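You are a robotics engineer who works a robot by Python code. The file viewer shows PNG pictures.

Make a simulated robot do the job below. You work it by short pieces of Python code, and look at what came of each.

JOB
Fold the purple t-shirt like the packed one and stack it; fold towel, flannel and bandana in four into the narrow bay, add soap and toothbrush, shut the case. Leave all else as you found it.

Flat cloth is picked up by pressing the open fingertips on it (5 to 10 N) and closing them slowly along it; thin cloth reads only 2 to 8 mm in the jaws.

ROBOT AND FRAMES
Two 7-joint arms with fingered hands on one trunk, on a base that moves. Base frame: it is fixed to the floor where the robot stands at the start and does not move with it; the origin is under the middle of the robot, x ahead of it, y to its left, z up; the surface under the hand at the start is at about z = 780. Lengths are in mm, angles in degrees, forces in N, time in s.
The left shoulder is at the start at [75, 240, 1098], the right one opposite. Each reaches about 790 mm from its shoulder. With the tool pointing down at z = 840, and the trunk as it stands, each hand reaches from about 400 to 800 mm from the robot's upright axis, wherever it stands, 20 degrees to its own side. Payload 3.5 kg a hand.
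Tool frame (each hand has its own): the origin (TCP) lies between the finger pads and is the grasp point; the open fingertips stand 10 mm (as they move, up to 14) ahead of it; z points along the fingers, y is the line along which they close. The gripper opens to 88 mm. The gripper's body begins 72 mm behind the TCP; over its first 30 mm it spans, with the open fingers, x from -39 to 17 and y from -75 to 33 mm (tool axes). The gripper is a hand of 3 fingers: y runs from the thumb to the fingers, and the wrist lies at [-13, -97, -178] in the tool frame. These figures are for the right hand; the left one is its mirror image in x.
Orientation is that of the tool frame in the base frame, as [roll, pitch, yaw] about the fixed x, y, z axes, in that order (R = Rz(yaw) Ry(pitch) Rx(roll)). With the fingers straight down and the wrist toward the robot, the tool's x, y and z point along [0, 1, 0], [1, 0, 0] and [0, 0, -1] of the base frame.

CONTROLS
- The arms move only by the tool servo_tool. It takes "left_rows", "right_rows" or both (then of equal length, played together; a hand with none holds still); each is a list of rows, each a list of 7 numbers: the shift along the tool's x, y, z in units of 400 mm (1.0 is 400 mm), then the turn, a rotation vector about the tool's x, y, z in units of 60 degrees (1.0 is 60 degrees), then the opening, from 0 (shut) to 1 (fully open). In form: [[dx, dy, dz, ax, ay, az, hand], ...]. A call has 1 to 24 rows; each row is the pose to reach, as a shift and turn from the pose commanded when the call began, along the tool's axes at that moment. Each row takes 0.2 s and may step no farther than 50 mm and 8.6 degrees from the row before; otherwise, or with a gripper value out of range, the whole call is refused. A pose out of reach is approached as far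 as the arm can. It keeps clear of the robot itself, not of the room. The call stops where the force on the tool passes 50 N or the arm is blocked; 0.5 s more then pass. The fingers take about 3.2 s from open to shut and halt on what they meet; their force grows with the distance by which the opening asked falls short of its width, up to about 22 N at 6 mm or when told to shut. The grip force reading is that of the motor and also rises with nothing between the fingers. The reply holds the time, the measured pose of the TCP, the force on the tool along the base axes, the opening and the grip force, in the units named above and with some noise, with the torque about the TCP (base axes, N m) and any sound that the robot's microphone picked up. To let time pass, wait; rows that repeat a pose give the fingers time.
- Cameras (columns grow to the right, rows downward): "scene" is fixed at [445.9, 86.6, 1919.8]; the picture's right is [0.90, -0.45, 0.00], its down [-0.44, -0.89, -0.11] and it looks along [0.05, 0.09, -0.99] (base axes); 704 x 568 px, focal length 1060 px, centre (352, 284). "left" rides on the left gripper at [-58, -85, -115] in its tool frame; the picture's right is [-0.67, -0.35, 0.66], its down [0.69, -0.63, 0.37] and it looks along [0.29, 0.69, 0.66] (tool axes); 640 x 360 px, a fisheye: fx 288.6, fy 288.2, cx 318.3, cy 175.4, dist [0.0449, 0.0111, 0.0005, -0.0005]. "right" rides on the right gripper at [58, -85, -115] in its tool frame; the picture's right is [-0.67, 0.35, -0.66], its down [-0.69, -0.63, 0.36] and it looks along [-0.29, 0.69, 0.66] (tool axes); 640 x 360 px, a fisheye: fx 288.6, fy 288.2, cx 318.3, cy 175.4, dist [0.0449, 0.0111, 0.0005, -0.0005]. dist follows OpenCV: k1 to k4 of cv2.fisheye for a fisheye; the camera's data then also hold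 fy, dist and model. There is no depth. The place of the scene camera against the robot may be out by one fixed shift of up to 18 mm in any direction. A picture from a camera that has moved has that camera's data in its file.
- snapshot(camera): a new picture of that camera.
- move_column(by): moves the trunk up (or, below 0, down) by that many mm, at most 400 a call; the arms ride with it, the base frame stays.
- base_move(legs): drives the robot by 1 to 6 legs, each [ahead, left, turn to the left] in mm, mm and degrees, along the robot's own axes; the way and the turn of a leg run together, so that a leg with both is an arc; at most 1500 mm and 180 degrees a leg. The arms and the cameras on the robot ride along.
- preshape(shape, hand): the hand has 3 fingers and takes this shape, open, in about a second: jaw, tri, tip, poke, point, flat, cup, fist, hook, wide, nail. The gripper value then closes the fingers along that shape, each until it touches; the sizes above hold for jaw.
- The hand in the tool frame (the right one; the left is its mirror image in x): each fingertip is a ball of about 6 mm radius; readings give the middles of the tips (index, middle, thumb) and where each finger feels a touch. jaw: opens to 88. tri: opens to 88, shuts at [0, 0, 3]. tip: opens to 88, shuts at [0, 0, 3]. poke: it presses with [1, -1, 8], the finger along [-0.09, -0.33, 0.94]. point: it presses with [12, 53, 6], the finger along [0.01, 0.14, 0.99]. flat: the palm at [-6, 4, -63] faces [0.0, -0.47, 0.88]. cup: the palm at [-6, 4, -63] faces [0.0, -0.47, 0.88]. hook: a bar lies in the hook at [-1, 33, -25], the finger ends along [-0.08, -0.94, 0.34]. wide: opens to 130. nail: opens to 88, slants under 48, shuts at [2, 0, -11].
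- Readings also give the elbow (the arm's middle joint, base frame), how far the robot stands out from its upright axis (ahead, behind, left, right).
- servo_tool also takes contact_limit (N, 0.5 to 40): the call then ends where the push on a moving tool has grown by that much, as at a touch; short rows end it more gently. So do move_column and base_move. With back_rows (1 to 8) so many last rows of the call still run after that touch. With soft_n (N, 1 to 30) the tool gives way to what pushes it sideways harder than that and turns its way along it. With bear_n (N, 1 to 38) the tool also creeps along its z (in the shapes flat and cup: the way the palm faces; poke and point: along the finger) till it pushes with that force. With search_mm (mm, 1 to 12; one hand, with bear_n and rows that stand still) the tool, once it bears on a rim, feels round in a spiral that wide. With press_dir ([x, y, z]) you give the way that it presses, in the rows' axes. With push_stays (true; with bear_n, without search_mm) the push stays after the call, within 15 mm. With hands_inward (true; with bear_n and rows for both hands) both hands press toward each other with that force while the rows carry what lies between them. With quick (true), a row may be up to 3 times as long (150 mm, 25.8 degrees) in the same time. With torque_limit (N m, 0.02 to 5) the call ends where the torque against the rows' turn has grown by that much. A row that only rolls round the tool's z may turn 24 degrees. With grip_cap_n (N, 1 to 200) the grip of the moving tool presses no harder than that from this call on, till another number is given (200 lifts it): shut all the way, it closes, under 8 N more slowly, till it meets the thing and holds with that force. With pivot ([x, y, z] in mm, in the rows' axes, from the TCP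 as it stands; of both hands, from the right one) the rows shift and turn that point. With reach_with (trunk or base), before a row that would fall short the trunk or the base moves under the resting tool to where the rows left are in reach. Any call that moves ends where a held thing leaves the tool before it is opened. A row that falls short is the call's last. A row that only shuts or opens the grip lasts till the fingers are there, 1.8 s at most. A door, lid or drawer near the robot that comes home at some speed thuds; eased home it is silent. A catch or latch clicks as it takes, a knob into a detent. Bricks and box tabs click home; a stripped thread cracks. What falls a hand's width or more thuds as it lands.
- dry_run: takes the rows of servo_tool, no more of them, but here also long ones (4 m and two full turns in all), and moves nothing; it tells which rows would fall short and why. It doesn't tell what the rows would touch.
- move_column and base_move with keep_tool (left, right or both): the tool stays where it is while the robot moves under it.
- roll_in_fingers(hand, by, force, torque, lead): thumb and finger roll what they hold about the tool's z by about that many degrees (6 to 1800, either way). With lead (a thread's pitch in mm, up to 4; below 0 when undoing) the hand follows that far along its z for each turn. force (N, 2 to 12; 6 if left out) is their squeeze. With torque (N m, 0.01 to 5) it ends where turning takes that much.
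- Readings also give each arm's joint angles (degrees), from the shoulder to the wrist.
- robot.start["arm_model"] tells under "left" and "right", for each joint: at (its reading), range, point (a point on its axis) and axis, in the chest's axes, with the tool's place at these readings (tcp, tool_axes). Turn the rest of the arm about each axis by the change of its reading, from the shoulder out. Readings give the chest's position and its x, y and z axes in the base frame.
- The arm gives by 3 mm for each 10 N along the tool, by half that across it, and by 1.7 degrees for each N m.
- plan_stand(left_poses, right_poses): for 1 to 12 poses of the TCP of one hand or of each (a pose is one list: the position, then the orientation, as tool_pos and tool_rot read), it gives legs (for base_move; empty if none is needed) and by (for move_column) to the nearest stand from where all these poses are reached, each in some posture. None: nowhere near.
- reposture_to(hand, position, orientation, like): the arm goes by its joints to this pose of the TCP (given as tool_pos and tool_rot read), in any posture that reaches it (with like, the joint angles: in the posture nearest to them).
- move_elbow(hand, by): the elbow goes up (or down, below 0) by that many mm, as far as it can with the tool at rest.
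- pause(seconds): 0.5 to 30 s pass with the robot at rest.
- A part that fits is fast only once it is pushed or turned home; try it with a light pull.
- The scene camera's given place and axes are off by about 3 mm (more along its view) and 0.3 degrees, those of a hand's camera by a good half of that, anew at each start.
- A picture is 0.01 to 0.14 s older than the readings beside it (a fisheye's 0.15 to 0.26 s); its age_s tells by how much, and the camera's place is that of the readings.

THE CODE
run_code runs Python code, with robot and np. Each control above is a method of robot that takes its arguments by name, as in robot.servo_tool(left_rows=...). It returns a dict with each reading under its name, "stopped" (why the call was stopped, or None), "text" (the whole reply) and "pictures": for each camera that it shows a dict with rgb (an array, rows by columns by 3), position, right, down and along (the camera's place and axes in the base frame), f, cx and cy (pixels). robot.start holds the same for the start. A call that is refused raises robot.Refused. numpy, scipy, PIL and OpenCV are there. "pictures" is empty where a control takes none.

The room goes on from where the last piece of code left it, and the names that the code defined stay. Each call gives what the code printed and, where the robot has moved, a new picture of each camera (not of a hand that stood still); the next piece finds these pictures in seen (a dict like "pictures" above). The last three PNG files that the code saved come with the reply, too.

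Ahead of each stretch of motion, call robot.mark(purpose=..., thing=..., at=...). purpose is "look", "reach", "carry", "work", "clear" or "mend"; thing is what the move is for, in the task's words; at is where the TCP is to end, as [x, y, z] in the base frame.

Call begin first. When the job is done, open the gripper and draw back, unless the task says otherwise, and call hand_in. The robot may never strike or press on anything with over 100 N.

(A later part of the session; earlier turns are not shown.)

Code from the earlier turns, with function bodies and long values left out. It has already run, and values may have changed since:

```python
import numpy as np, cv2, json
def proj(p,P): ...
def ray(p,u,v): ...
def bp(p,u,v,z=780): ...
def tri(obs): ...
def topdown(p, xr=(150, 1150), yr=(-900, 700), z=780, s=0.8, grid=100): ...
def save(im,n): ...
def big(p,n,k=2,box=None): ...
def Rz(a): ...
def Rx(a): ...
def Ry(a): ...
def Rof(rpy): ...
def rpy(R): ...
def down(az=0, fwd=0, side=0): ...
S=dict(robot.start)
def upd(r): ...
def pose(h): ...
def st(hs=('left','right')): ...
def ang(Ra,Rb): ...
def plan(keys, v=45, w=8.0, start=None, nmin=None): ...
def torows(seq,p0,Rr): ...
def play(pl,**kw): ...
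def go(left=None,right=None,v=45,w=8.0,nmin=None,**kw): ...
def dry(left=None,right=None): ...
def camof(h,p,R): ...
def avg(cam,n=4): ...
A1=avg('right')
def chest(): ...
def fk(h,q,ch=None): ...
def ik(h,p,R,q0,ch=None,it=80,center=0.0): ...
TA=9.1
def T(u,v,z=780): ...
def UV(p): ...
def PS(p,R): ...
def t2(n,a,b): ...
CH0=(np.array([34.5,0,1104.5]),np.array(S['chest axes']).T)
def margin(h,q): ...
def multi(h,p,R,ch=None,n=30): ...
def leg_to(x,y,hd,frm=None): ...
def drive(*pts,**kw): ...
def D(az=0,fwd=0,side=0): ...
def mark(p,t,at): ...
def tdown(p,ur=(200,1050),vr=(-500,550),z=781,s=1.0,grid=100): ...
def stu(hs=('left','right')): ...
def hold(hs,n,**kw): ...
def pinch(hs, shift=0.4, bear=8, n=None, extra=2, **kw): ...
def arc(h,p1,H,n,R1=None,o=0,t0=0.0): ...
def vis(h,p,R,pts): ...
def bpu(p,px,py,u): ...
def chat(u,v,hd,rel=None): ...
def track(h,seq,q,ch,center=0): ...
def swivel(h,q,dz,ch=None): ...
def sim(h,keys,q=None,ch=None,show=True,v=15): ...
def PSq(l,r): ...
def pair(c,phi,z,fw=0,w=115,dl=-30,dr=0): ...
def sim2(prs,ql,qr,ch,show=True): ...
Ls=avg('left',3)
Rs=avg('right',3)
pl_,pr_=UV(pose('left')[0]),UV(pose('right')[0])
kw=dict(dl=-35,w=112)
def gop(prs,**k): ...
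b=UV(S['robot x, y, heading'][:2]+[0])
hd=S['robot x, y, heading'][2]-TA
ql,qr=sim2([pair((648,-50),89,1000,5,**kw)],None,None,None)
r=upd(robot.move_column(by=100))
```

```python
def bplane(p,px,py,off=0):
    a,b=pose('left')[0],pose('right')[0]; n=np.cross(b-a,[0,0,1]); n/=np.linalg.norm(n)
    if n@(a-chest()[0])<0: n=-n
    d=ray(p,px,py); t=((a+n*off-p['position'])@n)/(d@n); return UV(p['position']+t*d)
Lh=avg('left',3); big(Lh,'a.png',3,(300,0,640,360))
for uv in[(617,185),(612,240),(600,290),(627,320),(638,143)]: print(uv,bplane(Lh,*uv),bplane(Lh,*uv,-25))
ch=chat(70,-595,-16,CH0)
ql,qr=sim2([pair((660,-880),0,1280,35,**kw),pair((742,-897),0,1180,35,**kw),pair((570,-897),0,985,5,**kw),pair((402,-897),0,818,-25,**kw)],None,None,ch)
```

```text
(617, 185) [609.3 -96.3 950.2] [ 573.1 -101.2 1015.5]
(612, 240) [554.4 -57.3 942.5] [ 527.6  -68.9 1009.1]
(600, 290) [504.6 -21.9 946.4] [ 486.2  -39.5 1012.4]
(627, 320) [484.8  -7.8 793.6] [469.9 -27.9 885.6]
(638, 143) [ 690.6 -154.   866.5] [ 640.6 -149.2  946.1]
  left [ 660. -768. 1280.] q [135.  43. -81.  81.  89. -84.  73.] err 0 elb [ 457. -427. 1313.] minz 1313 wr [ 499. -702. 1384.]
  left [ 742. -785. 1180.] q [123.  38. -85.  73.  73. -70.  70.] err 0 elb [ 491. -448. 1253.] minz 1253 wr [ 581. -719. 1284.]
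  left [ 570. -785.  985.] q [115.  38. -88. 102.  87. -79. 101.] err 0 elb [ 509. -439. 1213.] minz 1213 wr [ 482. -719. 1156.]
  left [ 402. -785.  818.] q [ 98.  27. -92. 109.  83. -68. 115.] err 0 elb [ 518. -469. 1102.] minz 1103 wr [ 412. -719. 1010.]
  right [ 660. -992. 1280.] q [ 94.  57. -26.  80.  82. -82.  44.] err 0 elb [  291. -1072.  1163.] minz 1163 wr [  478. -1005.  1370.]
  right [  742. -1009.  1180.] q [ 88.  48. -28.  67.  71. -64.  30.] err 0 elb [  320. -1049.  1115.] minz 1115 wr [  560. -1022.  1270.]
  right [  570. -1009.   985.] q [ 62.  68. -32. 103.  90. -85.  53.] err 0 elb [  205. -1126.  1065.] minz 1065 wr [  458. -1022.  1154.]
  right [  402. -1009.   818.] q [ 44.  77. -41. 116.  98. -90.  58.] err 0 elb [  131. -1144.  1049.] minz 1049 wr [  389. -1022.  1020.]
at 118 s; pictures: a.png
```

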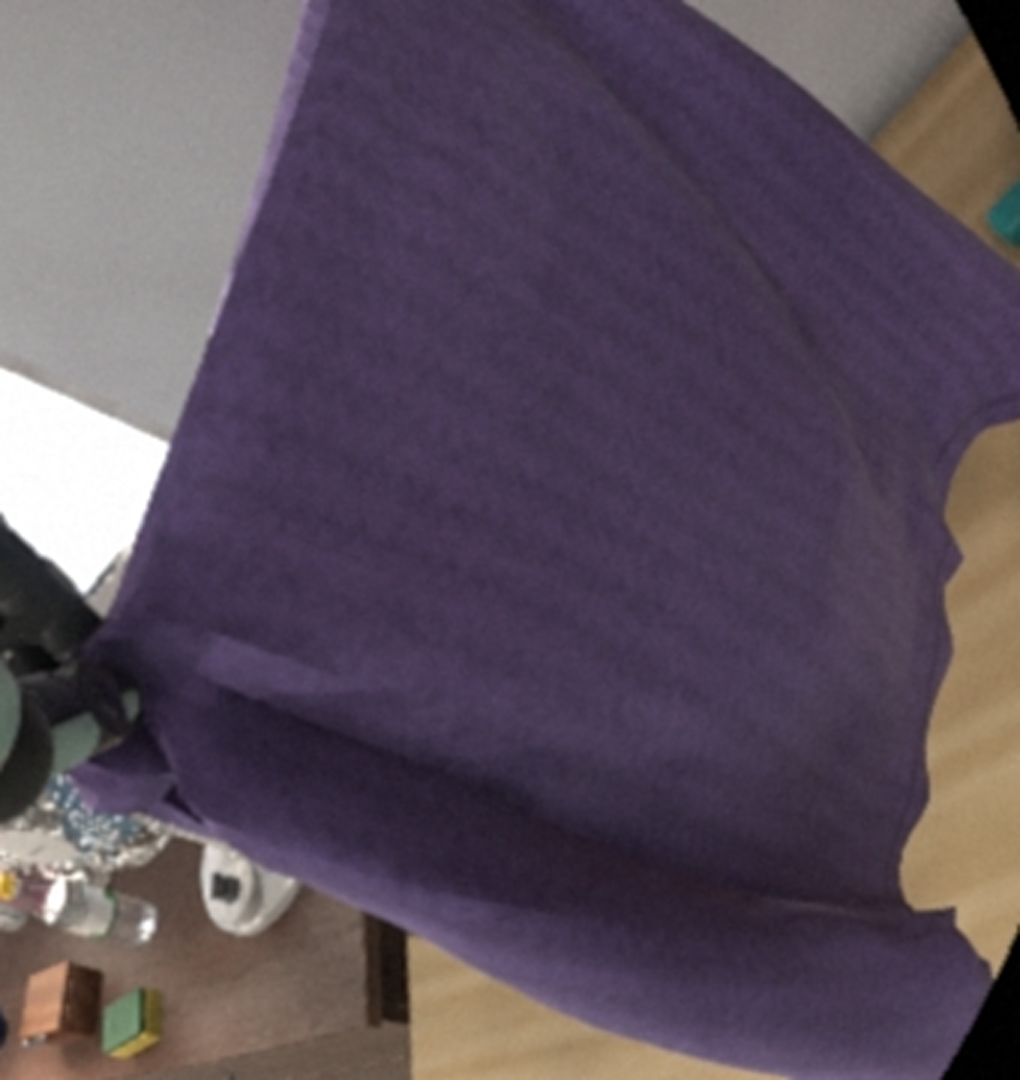

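```python
mark('carry','the folded purple t-shirt',T(725,-1009,1280))
r=drive((70,-590,-16)); stu()
if not r['stopped']:
    gop([pair((670,-870),8,1285,30,**kw),pair((722,-897),0,1275,30,**kw)],v=22,w=5); stu()
```

```text
base uv [  73.2 -595.1] -16.5 None
t 121.5 stopped None
  left uvz [ 546.1 -667.9 1286.4] az -31.4 z [ 0.48  0.14 -0.87] F [-1.1, -0.3, 0.7] w 7.1 g 22.0 q [ 151   60  -85  108  112 -104   96] elb [ 406. -337. 1357.]
  right uvz [ 571.9 -890.4 1286.6] az 7.6 z [ 0.49  0.14 -0.86] F [1.5, 1.3, 1.9] w 7.5 g 21.8 q [100  62 -29 100  98 -97  64] elb [  270. -1079.  1189.]
t 125.0 stopped None
  left uvz [ 722.5 -785.  1274.7] az -38.9 z [ 0.49  0.08 -0.87] F [-0.3, -1.2, 1.4] w 7.1 g 22.3 q [132  35 -78  59  91 -79  57] elb [ 465. -468. 1290.]
  right uvz [  722.7 -1008.1  1274.4] az 0.2 z [ 0.49  0.08 -0.87] F [0.9, 1.5, 1.1] w 7.5 g 22.1 q [106  46 -30  52  82 -79  28] elb [  328. -1019.  1196.]
at 125 s; pictures: scene, right, left
```

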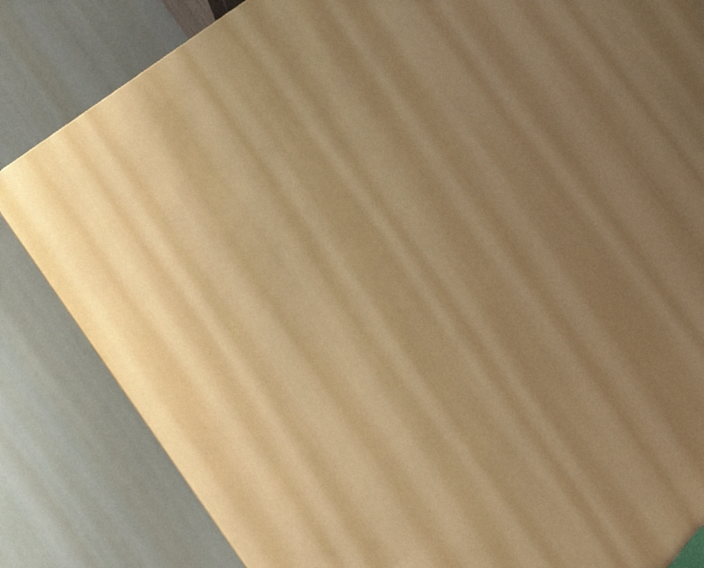

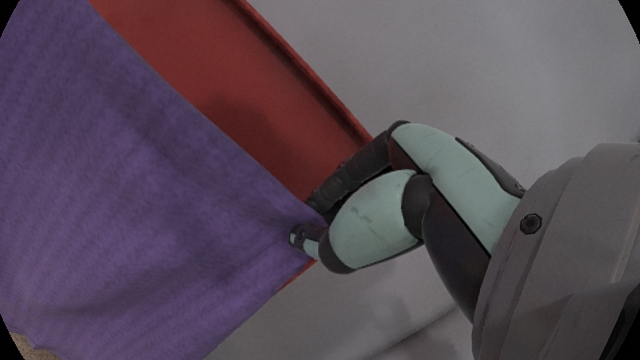

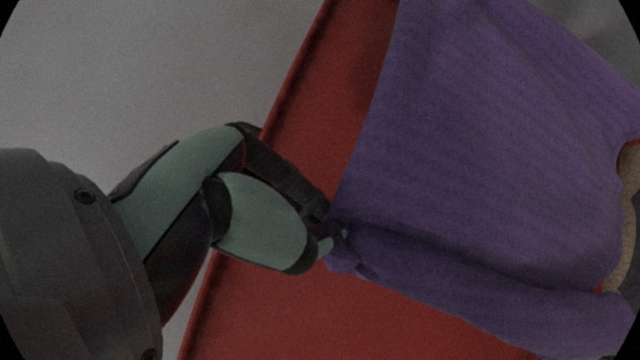

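```python
mark('carry','the folded purple t-shirt',T(402,-1009,820))
gop([pair((748,-897),0,1172,30,**kw),pair((722,-897),0,1147,27,**kw),pair((600,-897),0,1022,5,**kw)],v=[18,12,18],w=4); stu()
Lh=avg('left',3); Rh=avg('right',3)
def gam(p,n,g=.65,k=2): save(cv2.resize((255*(p['rgb']/255.)**g).astype(np.uint8),None,fx=k,fy=k,interpolation=cv2.INTER_CUBIC),n)
gam(Lh,'a.png'); gam(Rh,'b.png')
```

```text
t 129.6 stopped None
  left uvz [ 599.8 -784.5 1021.8] az -35.0 z [ 0.09  0.02 -1.  ] F [0.8, -3.3, 1.8] w 7.1 g 22.5 q [118  41 -86  97  93 -79  93] elb [ 505. -431. 1226.]
  right uvz [  600.3 -1008.6  1020.8] az -0.3 z [ 0.09  0.02 -1.  ] F [0.2, -0.3, -0.1] w 7.5 g 22.1 q [ 72  64 -34  95  93 -90  52] elb [  235. -1111.  1082.]
at 130 s; pictures: scene, right, left, a.png, b.png
```

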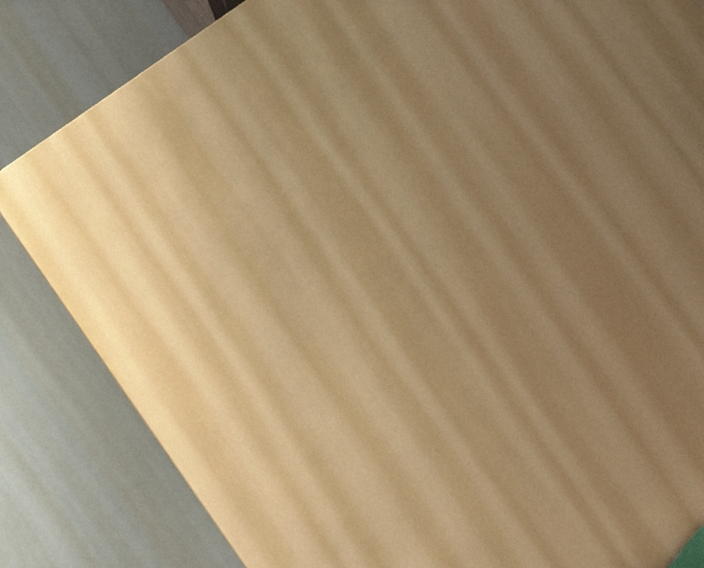

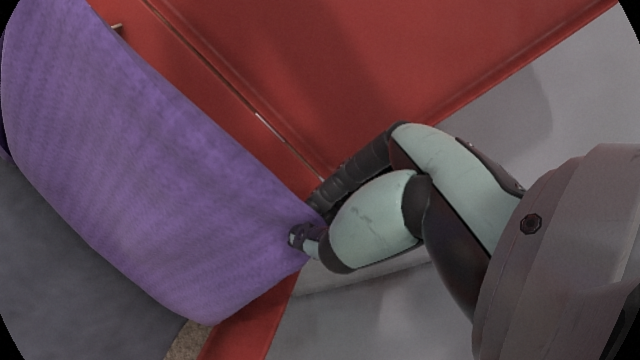

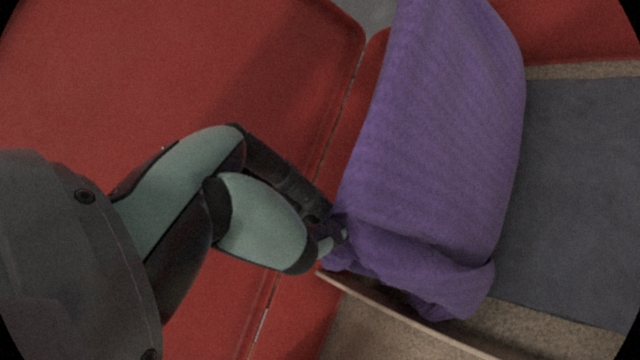

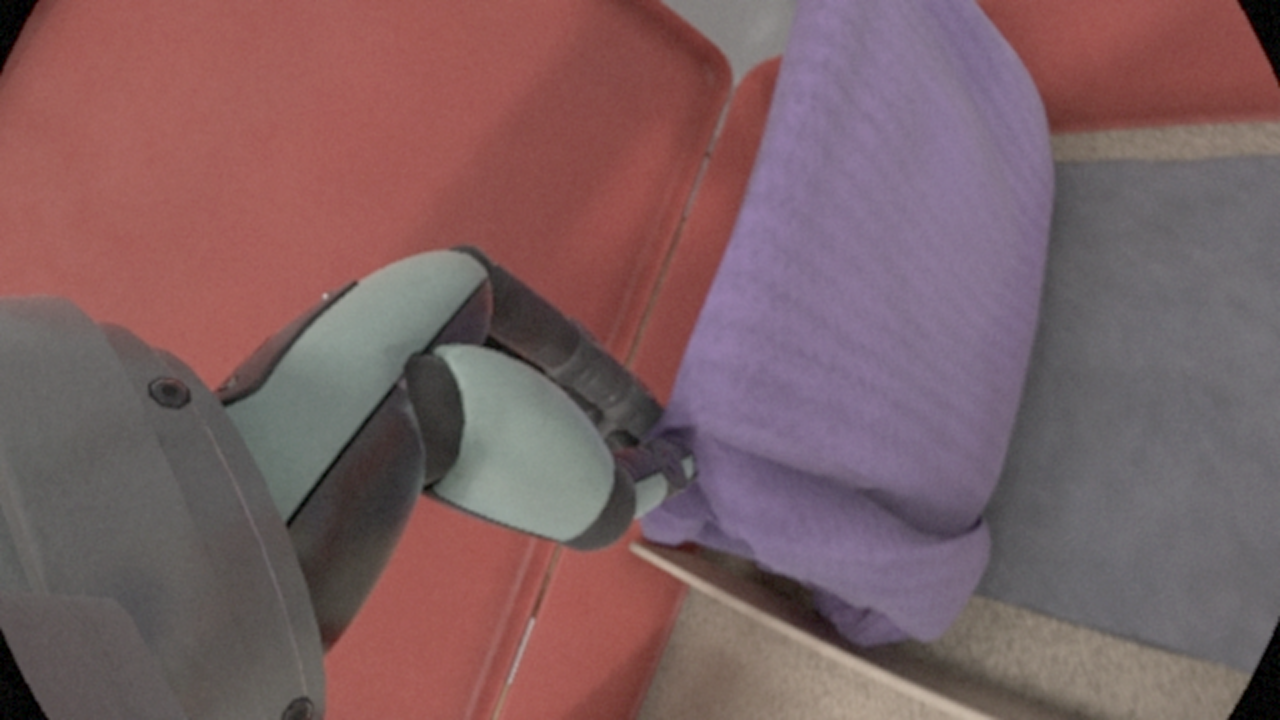

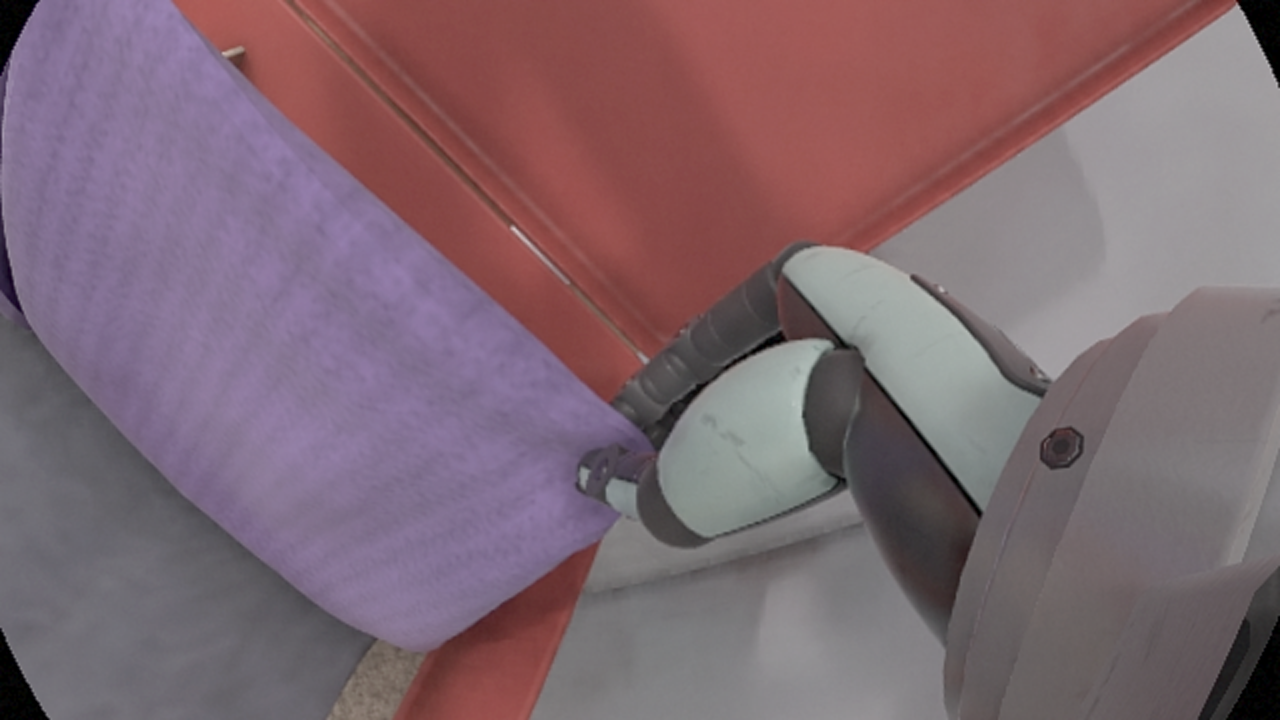

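```python
for z in(790,798,806):
    print(z,'L grey left',UV(bp(Lh,1100/2,630/2,z)),UV(bp(Lh,1230/2,665/2,z)),'grey right',UV(bp(Lh,1150/2,158/2,z)),'R grey right',UV(bp(Rh,350/2,685/2,z)))
print('purple left',UV(bp(Lh,930/2,640/2,810)),UV(bp(Lh,870/2,645/2,800)),'right',UV(bp(Rh,420/2,650/2,815)))
print('floor right',UV(bp(Lh,1150/2,126/2,786)),UV(bp(Rh,410/2,690/2,786)))
X,res=tri([(Lh,633/2,546/2),(Rh,243/2,50/2)]); print('divider top back',UV(X),res)
X,res=tri([(Lh,700/2,175/2),(Rh,540/2,256/2)]); print('hinge',UV(X),res)
```

```text
790 L grey left [ 502.5 -769.7  790. ] [ 436.  -770.8  790. ] grey right [  512.6 -1044.8   790. ] R grey right [  547.5 -1044.2   790. ]
798 L grey left [ 502.1 -770.   798. ] [ 437.2 -771.   798. ] grey right [  512.  -1038.5   798. ] R grey right [  546.6 -1042.    798. ]
806 L grey left [ 501.8 -770.4  806. ] [ 438.4 -771.3  806. ] grey right [  511.4 -1032.4   806. ] R grey right [  545.5 -1039.8   806. ]
purple left [ 582.1 -738.4  810. ] [ 617.5 -721.1  800. ] right [  581.4 -1061.1   815. ]
floor right [  512.2 -1074.    786. ] [  564.4 -1077.7   786. ]
divider top back [ 782.6 -719.2  847.4] [0.2 0.2]
hinge [ 771.1 -969.8  914.7] [0. 0.]
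at 130 s; pictures: none, as the robot has not moved
```

```python
gop([pair((480,-902),0,900,-20,**kw),pair((425,-904),0,845,-27,**kw)],v=18,w=4); stu()
Lh=avg('left',3); Rh=avg('right',3); gam(Lh,'a.png'); gam(Rh,'b.png')
```

```text
t 133.8 stopped None
  left uvz [ 425.2 -792.5  844.8] az -38.2 z [-0.45 -0.07 -0.89] F [-1.5, -2.4, 1.3] w 7.1 g 22.0 q [102  30 -91 107  92 -66 108] elb [ 521. -463. 1125.]
  right uvz [  425.6 -1017.    844.8] az 0.3 z [-0.45 -0.07 -0.89] F [1.5, 0.2, 0.9] w 7.1 g 22.3 q [ 54  76 -44 112 106 -95  58] elb [  152. -1140.  1061.]
at 134 s; pictures: scene, right, left, a.png, b.png
```

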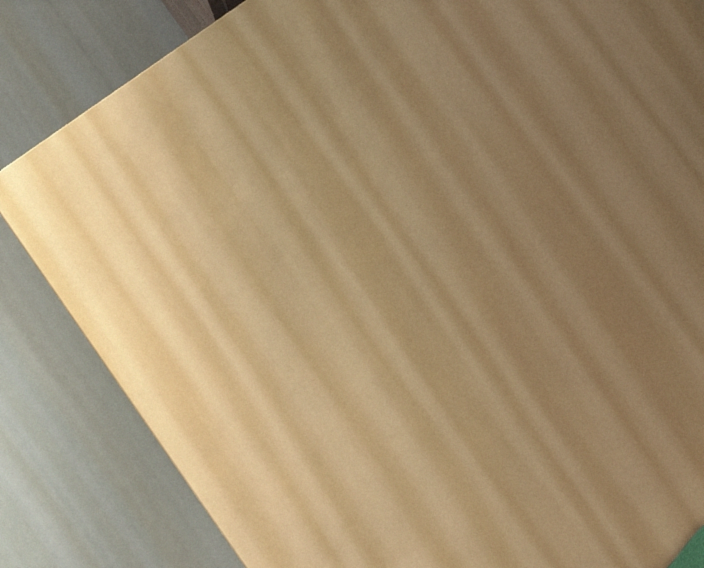

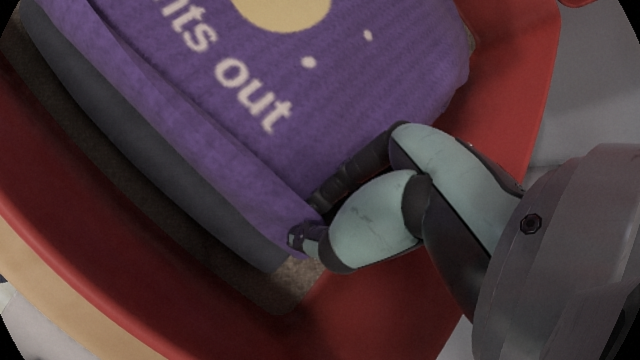

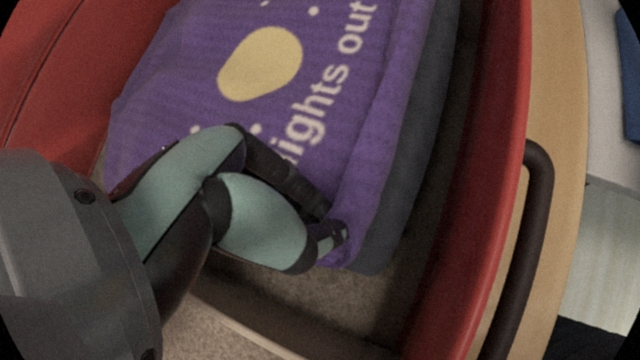

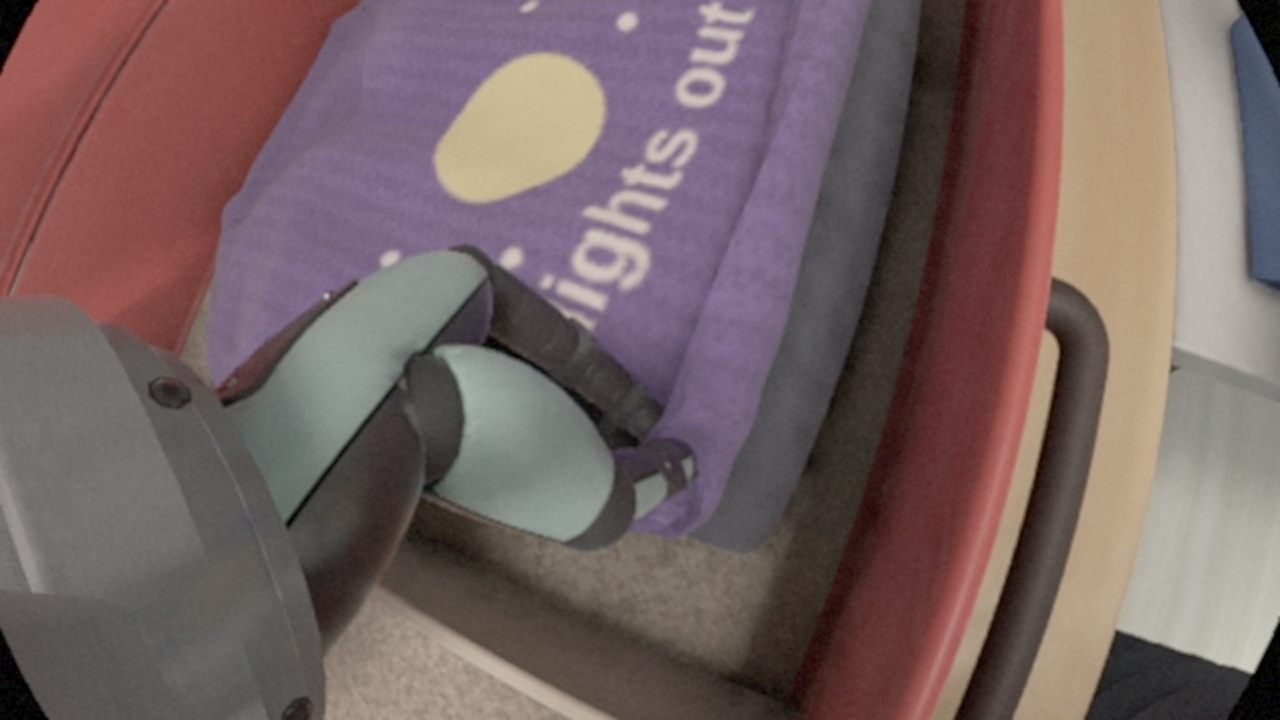

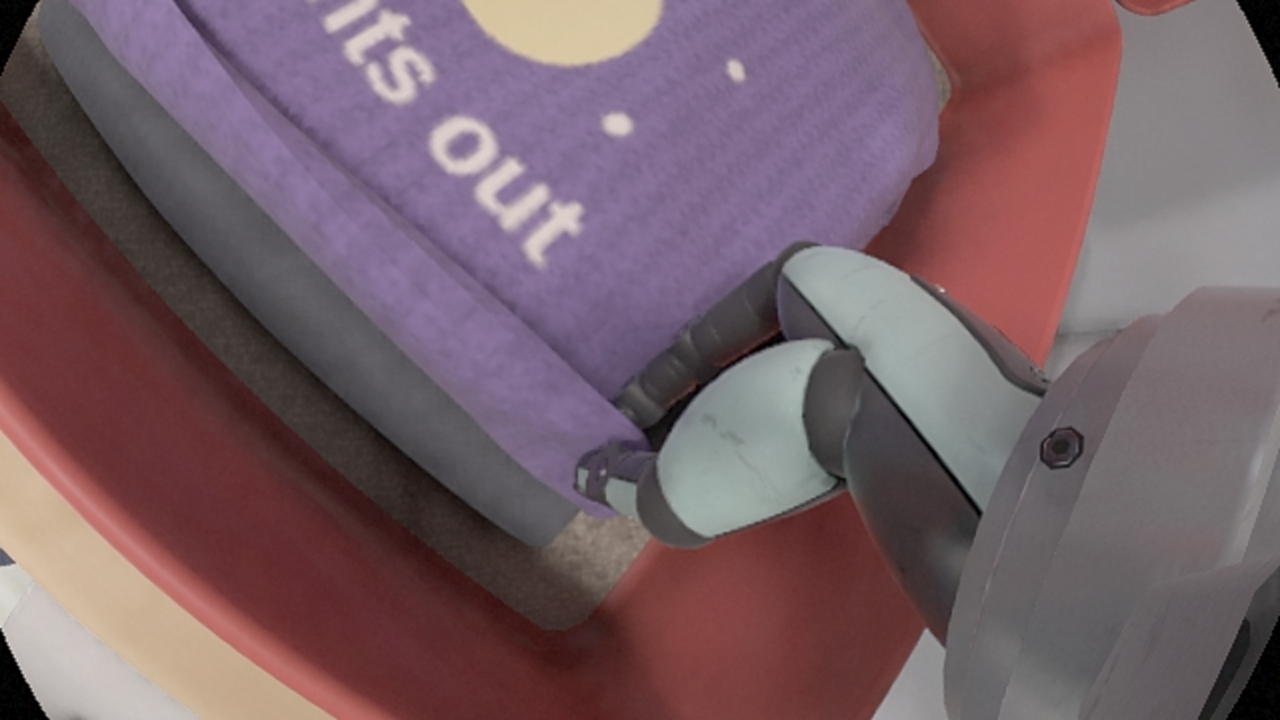

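```python
gop([pair((401,-905),0,820,-28,**kw)],v=12,w=4); stu()
mark('clear','the folded purple t-shirt',T(430,-1017,960))
a=pair((403,-905),0,823,-28,**kw); b=pair((404,-905),0,860,-26,**kw); c=pair((440,-905),0,990,-12,**kw)
go(left=[a[0]+(.28,),b[0]+(.3,),c[0]+(.5,)],right=[a[1]+(.28,),b[1]+(.3,),c[1]+(.5,)],v=[10,15,35],nmin=[5,3,3]); stu()
Lh=avg('left',3); Rh=avg('right',3); gam(Lh,'a.png')
im=np.concatenate([tdown(p,(330,830),(-1130,-680),z=812,s=1.5,grid=50) for p in(Lh,Rh)],1); save((255*(im/255.)**.7).astype(np.uint8),'b.png')
```

```text
t 134.9 stopped None
  left uvz [ 402.3 -792.3  823.9] az -38.3 z [-0.46 -0.08 -0.89] F [2.5, -3.4, 8.7] w 7.1 g 21.6 q [100  28 -92 108  87 -66 113] elb [ 519. -473. 1110.]
  right uvz [  403.2 -1015.7   824.7] az 0.2 z [-0.46 -0.08 -0.89] F [5.6, 0.8, 12.4] w 7.1 g 22.2 q [ 49  78 -44 114 103 -92  58] elb [  136. -1143.  1058.]
t 139.1 stopped None
  left uvz [ 439.5 -793.   986.8] az -35.6 z [-0.21 -0.04 -0.98] F [-2.1, -2.4, 0.9] w 42.2 g 0.2 q [122  36 -86 112 105 -78 114] elb [ 496. -459. 1239.]
  right uvz [  437.9 -1018.6   986. ] az -0.1 z [-0.21 -0.03 -0.98] F [0.4, -0.6, -0.4] w 42.5 g 0.0 q [ 62  89 -34 118 116 -93  59] elb [  121. -1147.  1132.]
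at 139 s; pictures: scene, right, left, a.png, b.png
```

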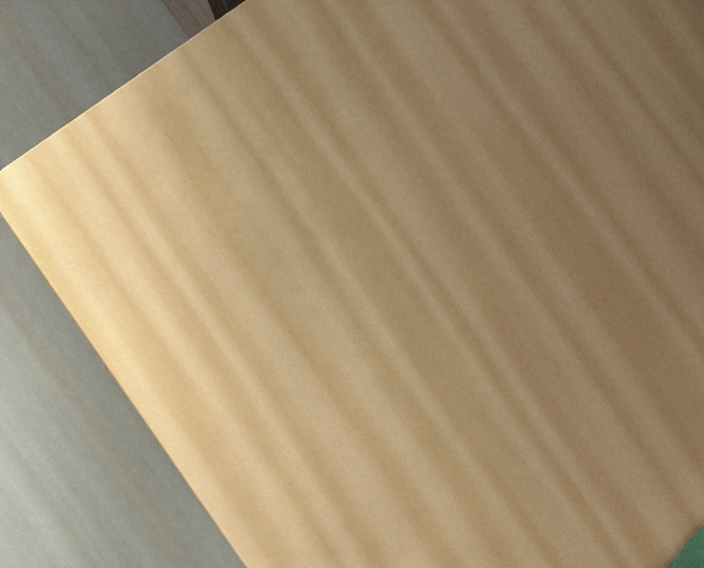

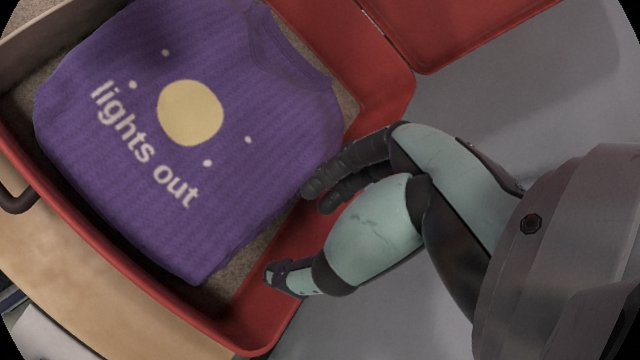

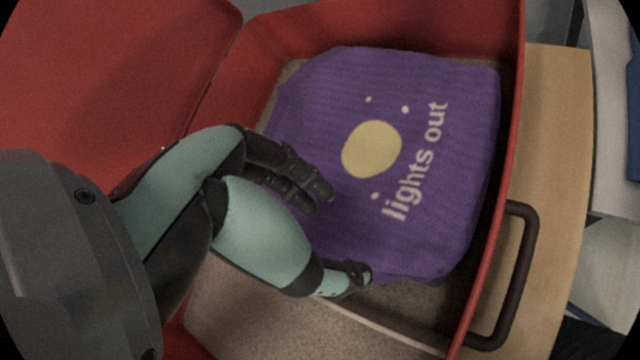

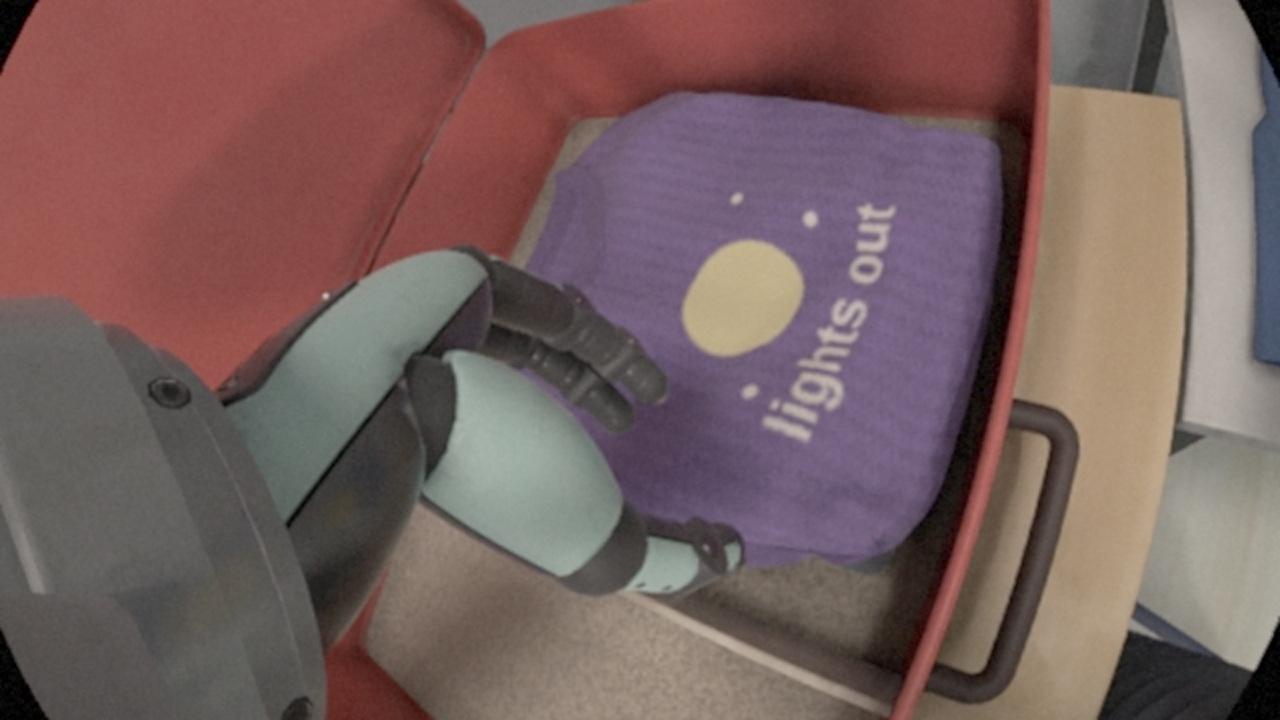

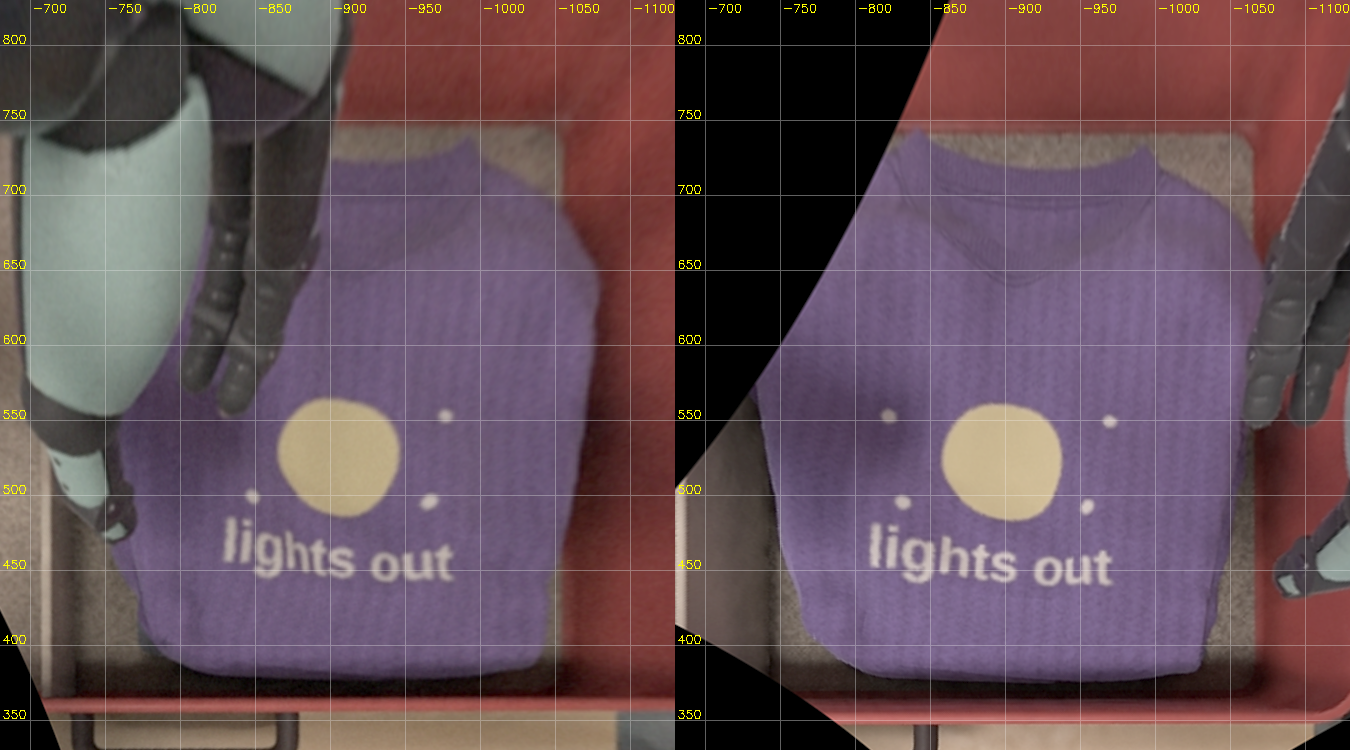

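```python
for n,a,b in[('dot1',(737/2,199/2),(248,139.5)),('dot2',(811/2,218/2),(207.5,163)),('dot3',(750/2,392/2),(133,85)),('collar tip R',(557/2,174/2),(332,78)),('front R corner',(997/2,143/2),(197,285))]:
    X,res=tri([(Lh,*a),(Rh,*b)]); print(n,UV(X),res)
im=np.concatenate([tdown(p,(330,830),(-1130,-680),z=832,s=1.5,grid=50) for p in(Lh,Rh)],1); save((255*(im/255.)**.7).astype(np.uint8),'b.png')
im=np.concatenate([tdown(A1,(330,830),(-1130,-680),z=z,s=1.5,grid=50) for z in(795,808)],1); save((255*(im/255.)**.7).astype(np.uint8),'c.png')
gam(Rh,'a.png')
```

```text
dot1 [ 544.6 -970.1  821.5] [0.8 0.8]
dot2 [ 486.  -955.8  830.8] [0.6 0.6]
dot3 [ 486.5 -843.4  836.4] [0.8 0.8]
collar tip R [ 739.8 -995.9  807. ] [0.4 0.4]
front R corner [  385.2 -1025.9   825.6] [0.4 0.4]
at 139 s; pictures: b.png, c.png, a.png
```

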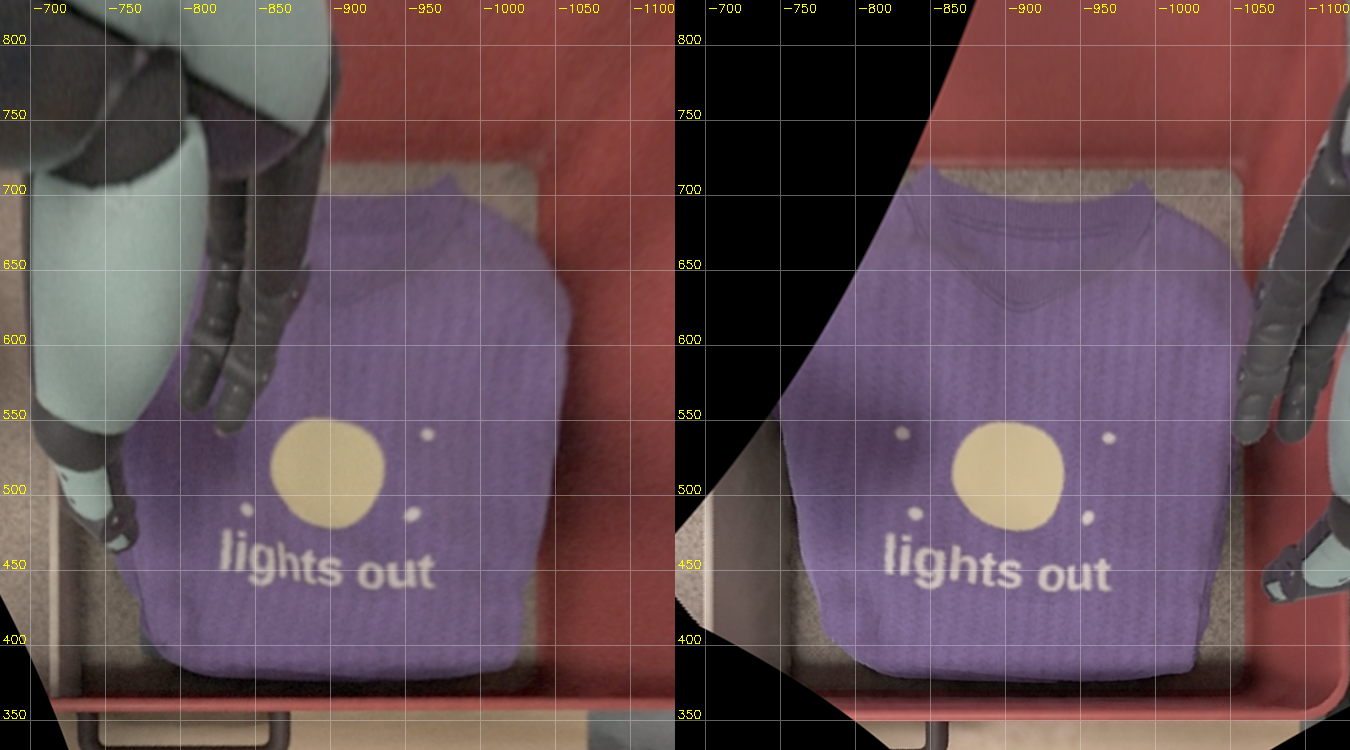

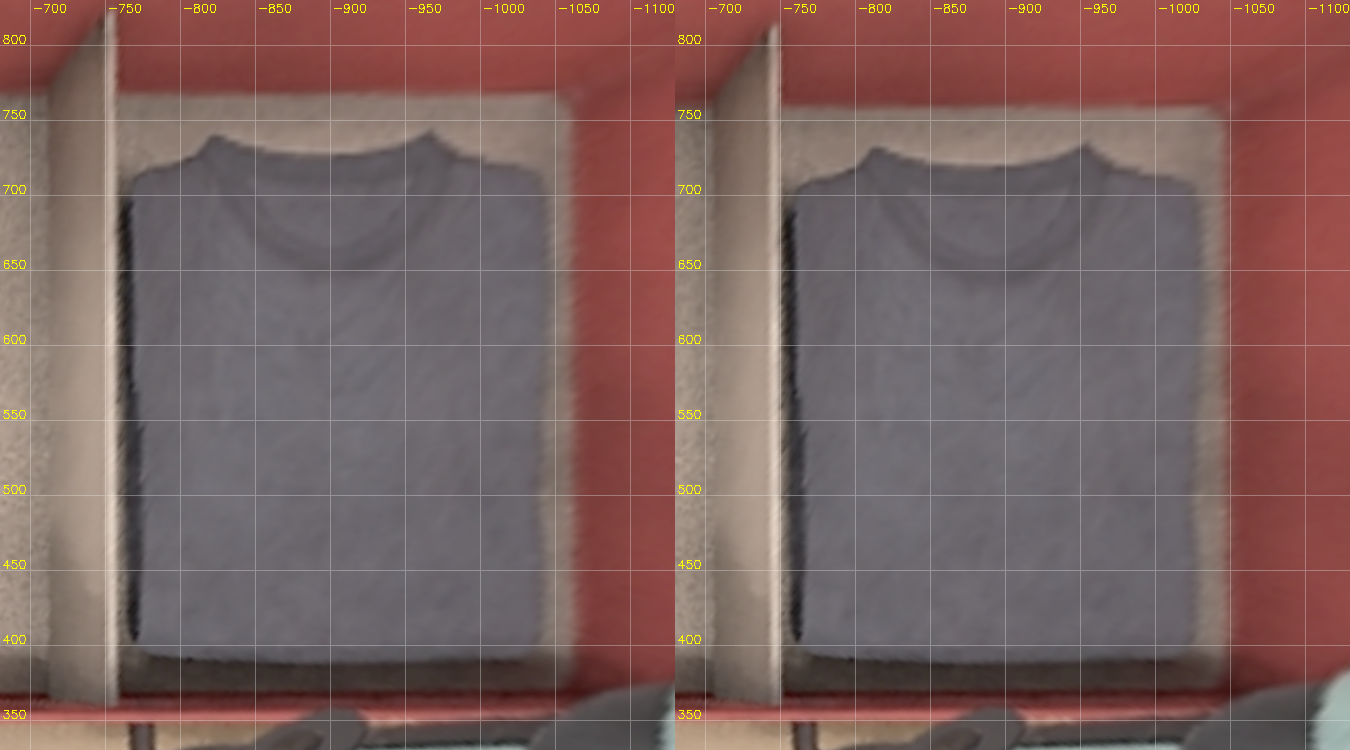

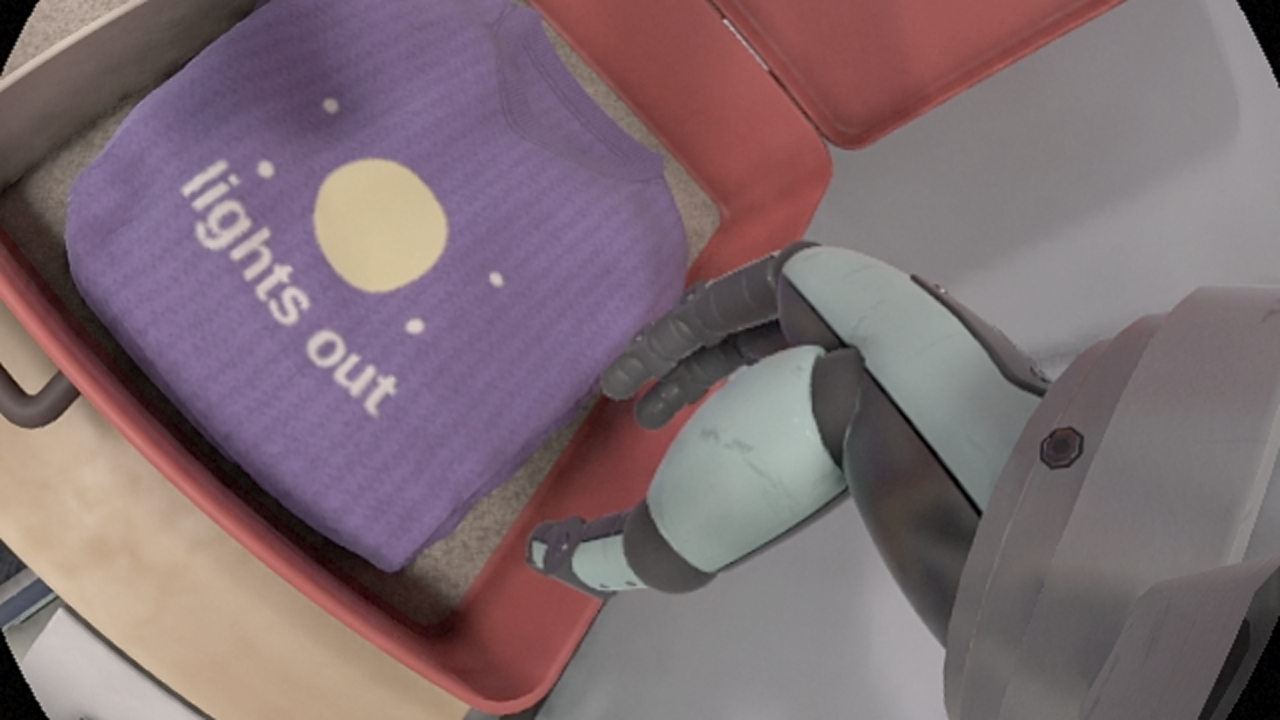

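```python
Lh=avg('left',10); Rh=avg('right',6)
def zoom(p,n,box,k=5,g=.6):
    im=p['rgb'][box[1]:box[3],box[0]:box[2]].astype(float); im=(im/np.percentile(im,99.5)).clip(0,1)**g
    save(cv2.resize((255*im).astype(np.uint8),None,fx=k,fy=k,interpolation=cv2.INTER_CUBIC),n)
zoom(Lh,'a.png',(260,20,520,120),5,1.0); zoom(Rh,'b.png',(170,40,380,300),4,1.0); zoom(Lh,'c.png',(330,240,480,320),8,1.0)
```

```text
at 139 s; pictures: a.png, b.png, c.png
```

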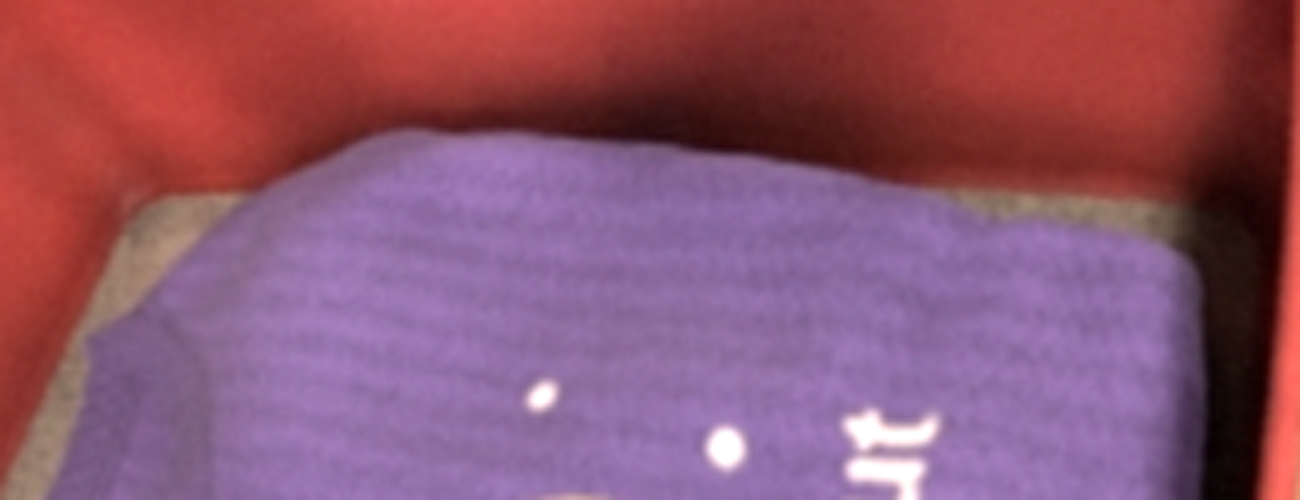

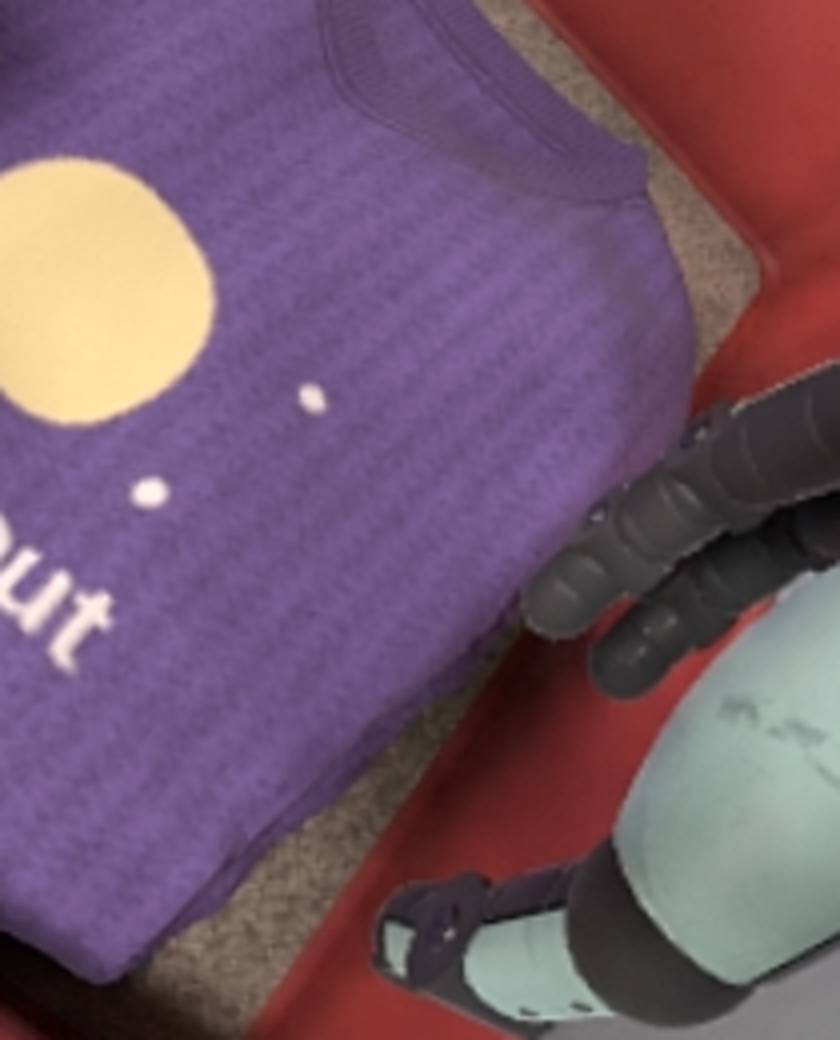

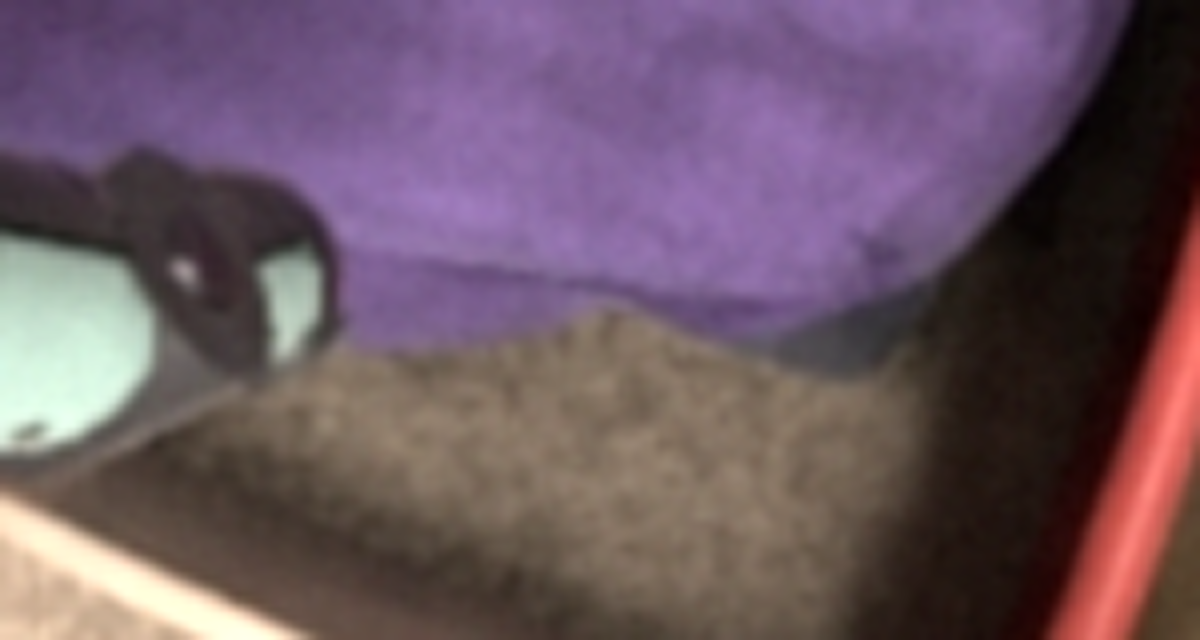

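```python
mark('mend','the folded purple t-shirt (tuck its sides in)',T(585,-1040,930))
kl=[(T(585,-760,940),D(0,0,15),1.0)]; kr=[(T(585,-1040,940),D(0,0,-15),1.0)]
sim('left',kl); sim('right',kr)
go(left=kl,right=kr,v=22,w=5); stu()
Lh=avg('left',6); Rh=avg('right',4)
im=np.concatenate([tdown(p,(330,830),(-1130,-680),z=818,s=1.5,grid=50) for p in(Lh,Rh)],1); save((255*(im/255.)**.7).astype(np.uint8),'b.png')
gam(Lh,'a.png'); gam(Rh,'c.png')
```

```text
left [ 585. -760.  940.] q [ 126.   22. -107.   85.  114.  -98.  129.] err 0 elb [ 472. -532. 1232.] minz 1232 wr [ 488. -794. 1115.]
  right [  585. -1040.   940.] q [ 67.  63. -42.  98.  79. -90.  50.] err 0 elb [  228. -1114.  1056.] minz 1056 wr [  488. -1006.  1115.]
t 141.4 stopped None
  left uvz [ 585.1 -760.8  939.6] az -0.0 z [-0.04  0.26 -0.96] F [-2.3, -0.6, 1.0] w 85.7 g 0.1 q [ 127   22 -107   85  115  -98  129] elb [ 470. -531. 1236.]
  right uvz [  586.4 -1040.2   939.8] az -0.2 z [ 0.04 -0.26 -0.97] F [1.2, -0.1, 0.5] w 82.6 g 0.0 q [ 67  64 -41  99  80 -91  51] elb [  227. -1114.  1058.]
at 141 s; pictures: scene, right, left, b.png, a.png, c.png
```

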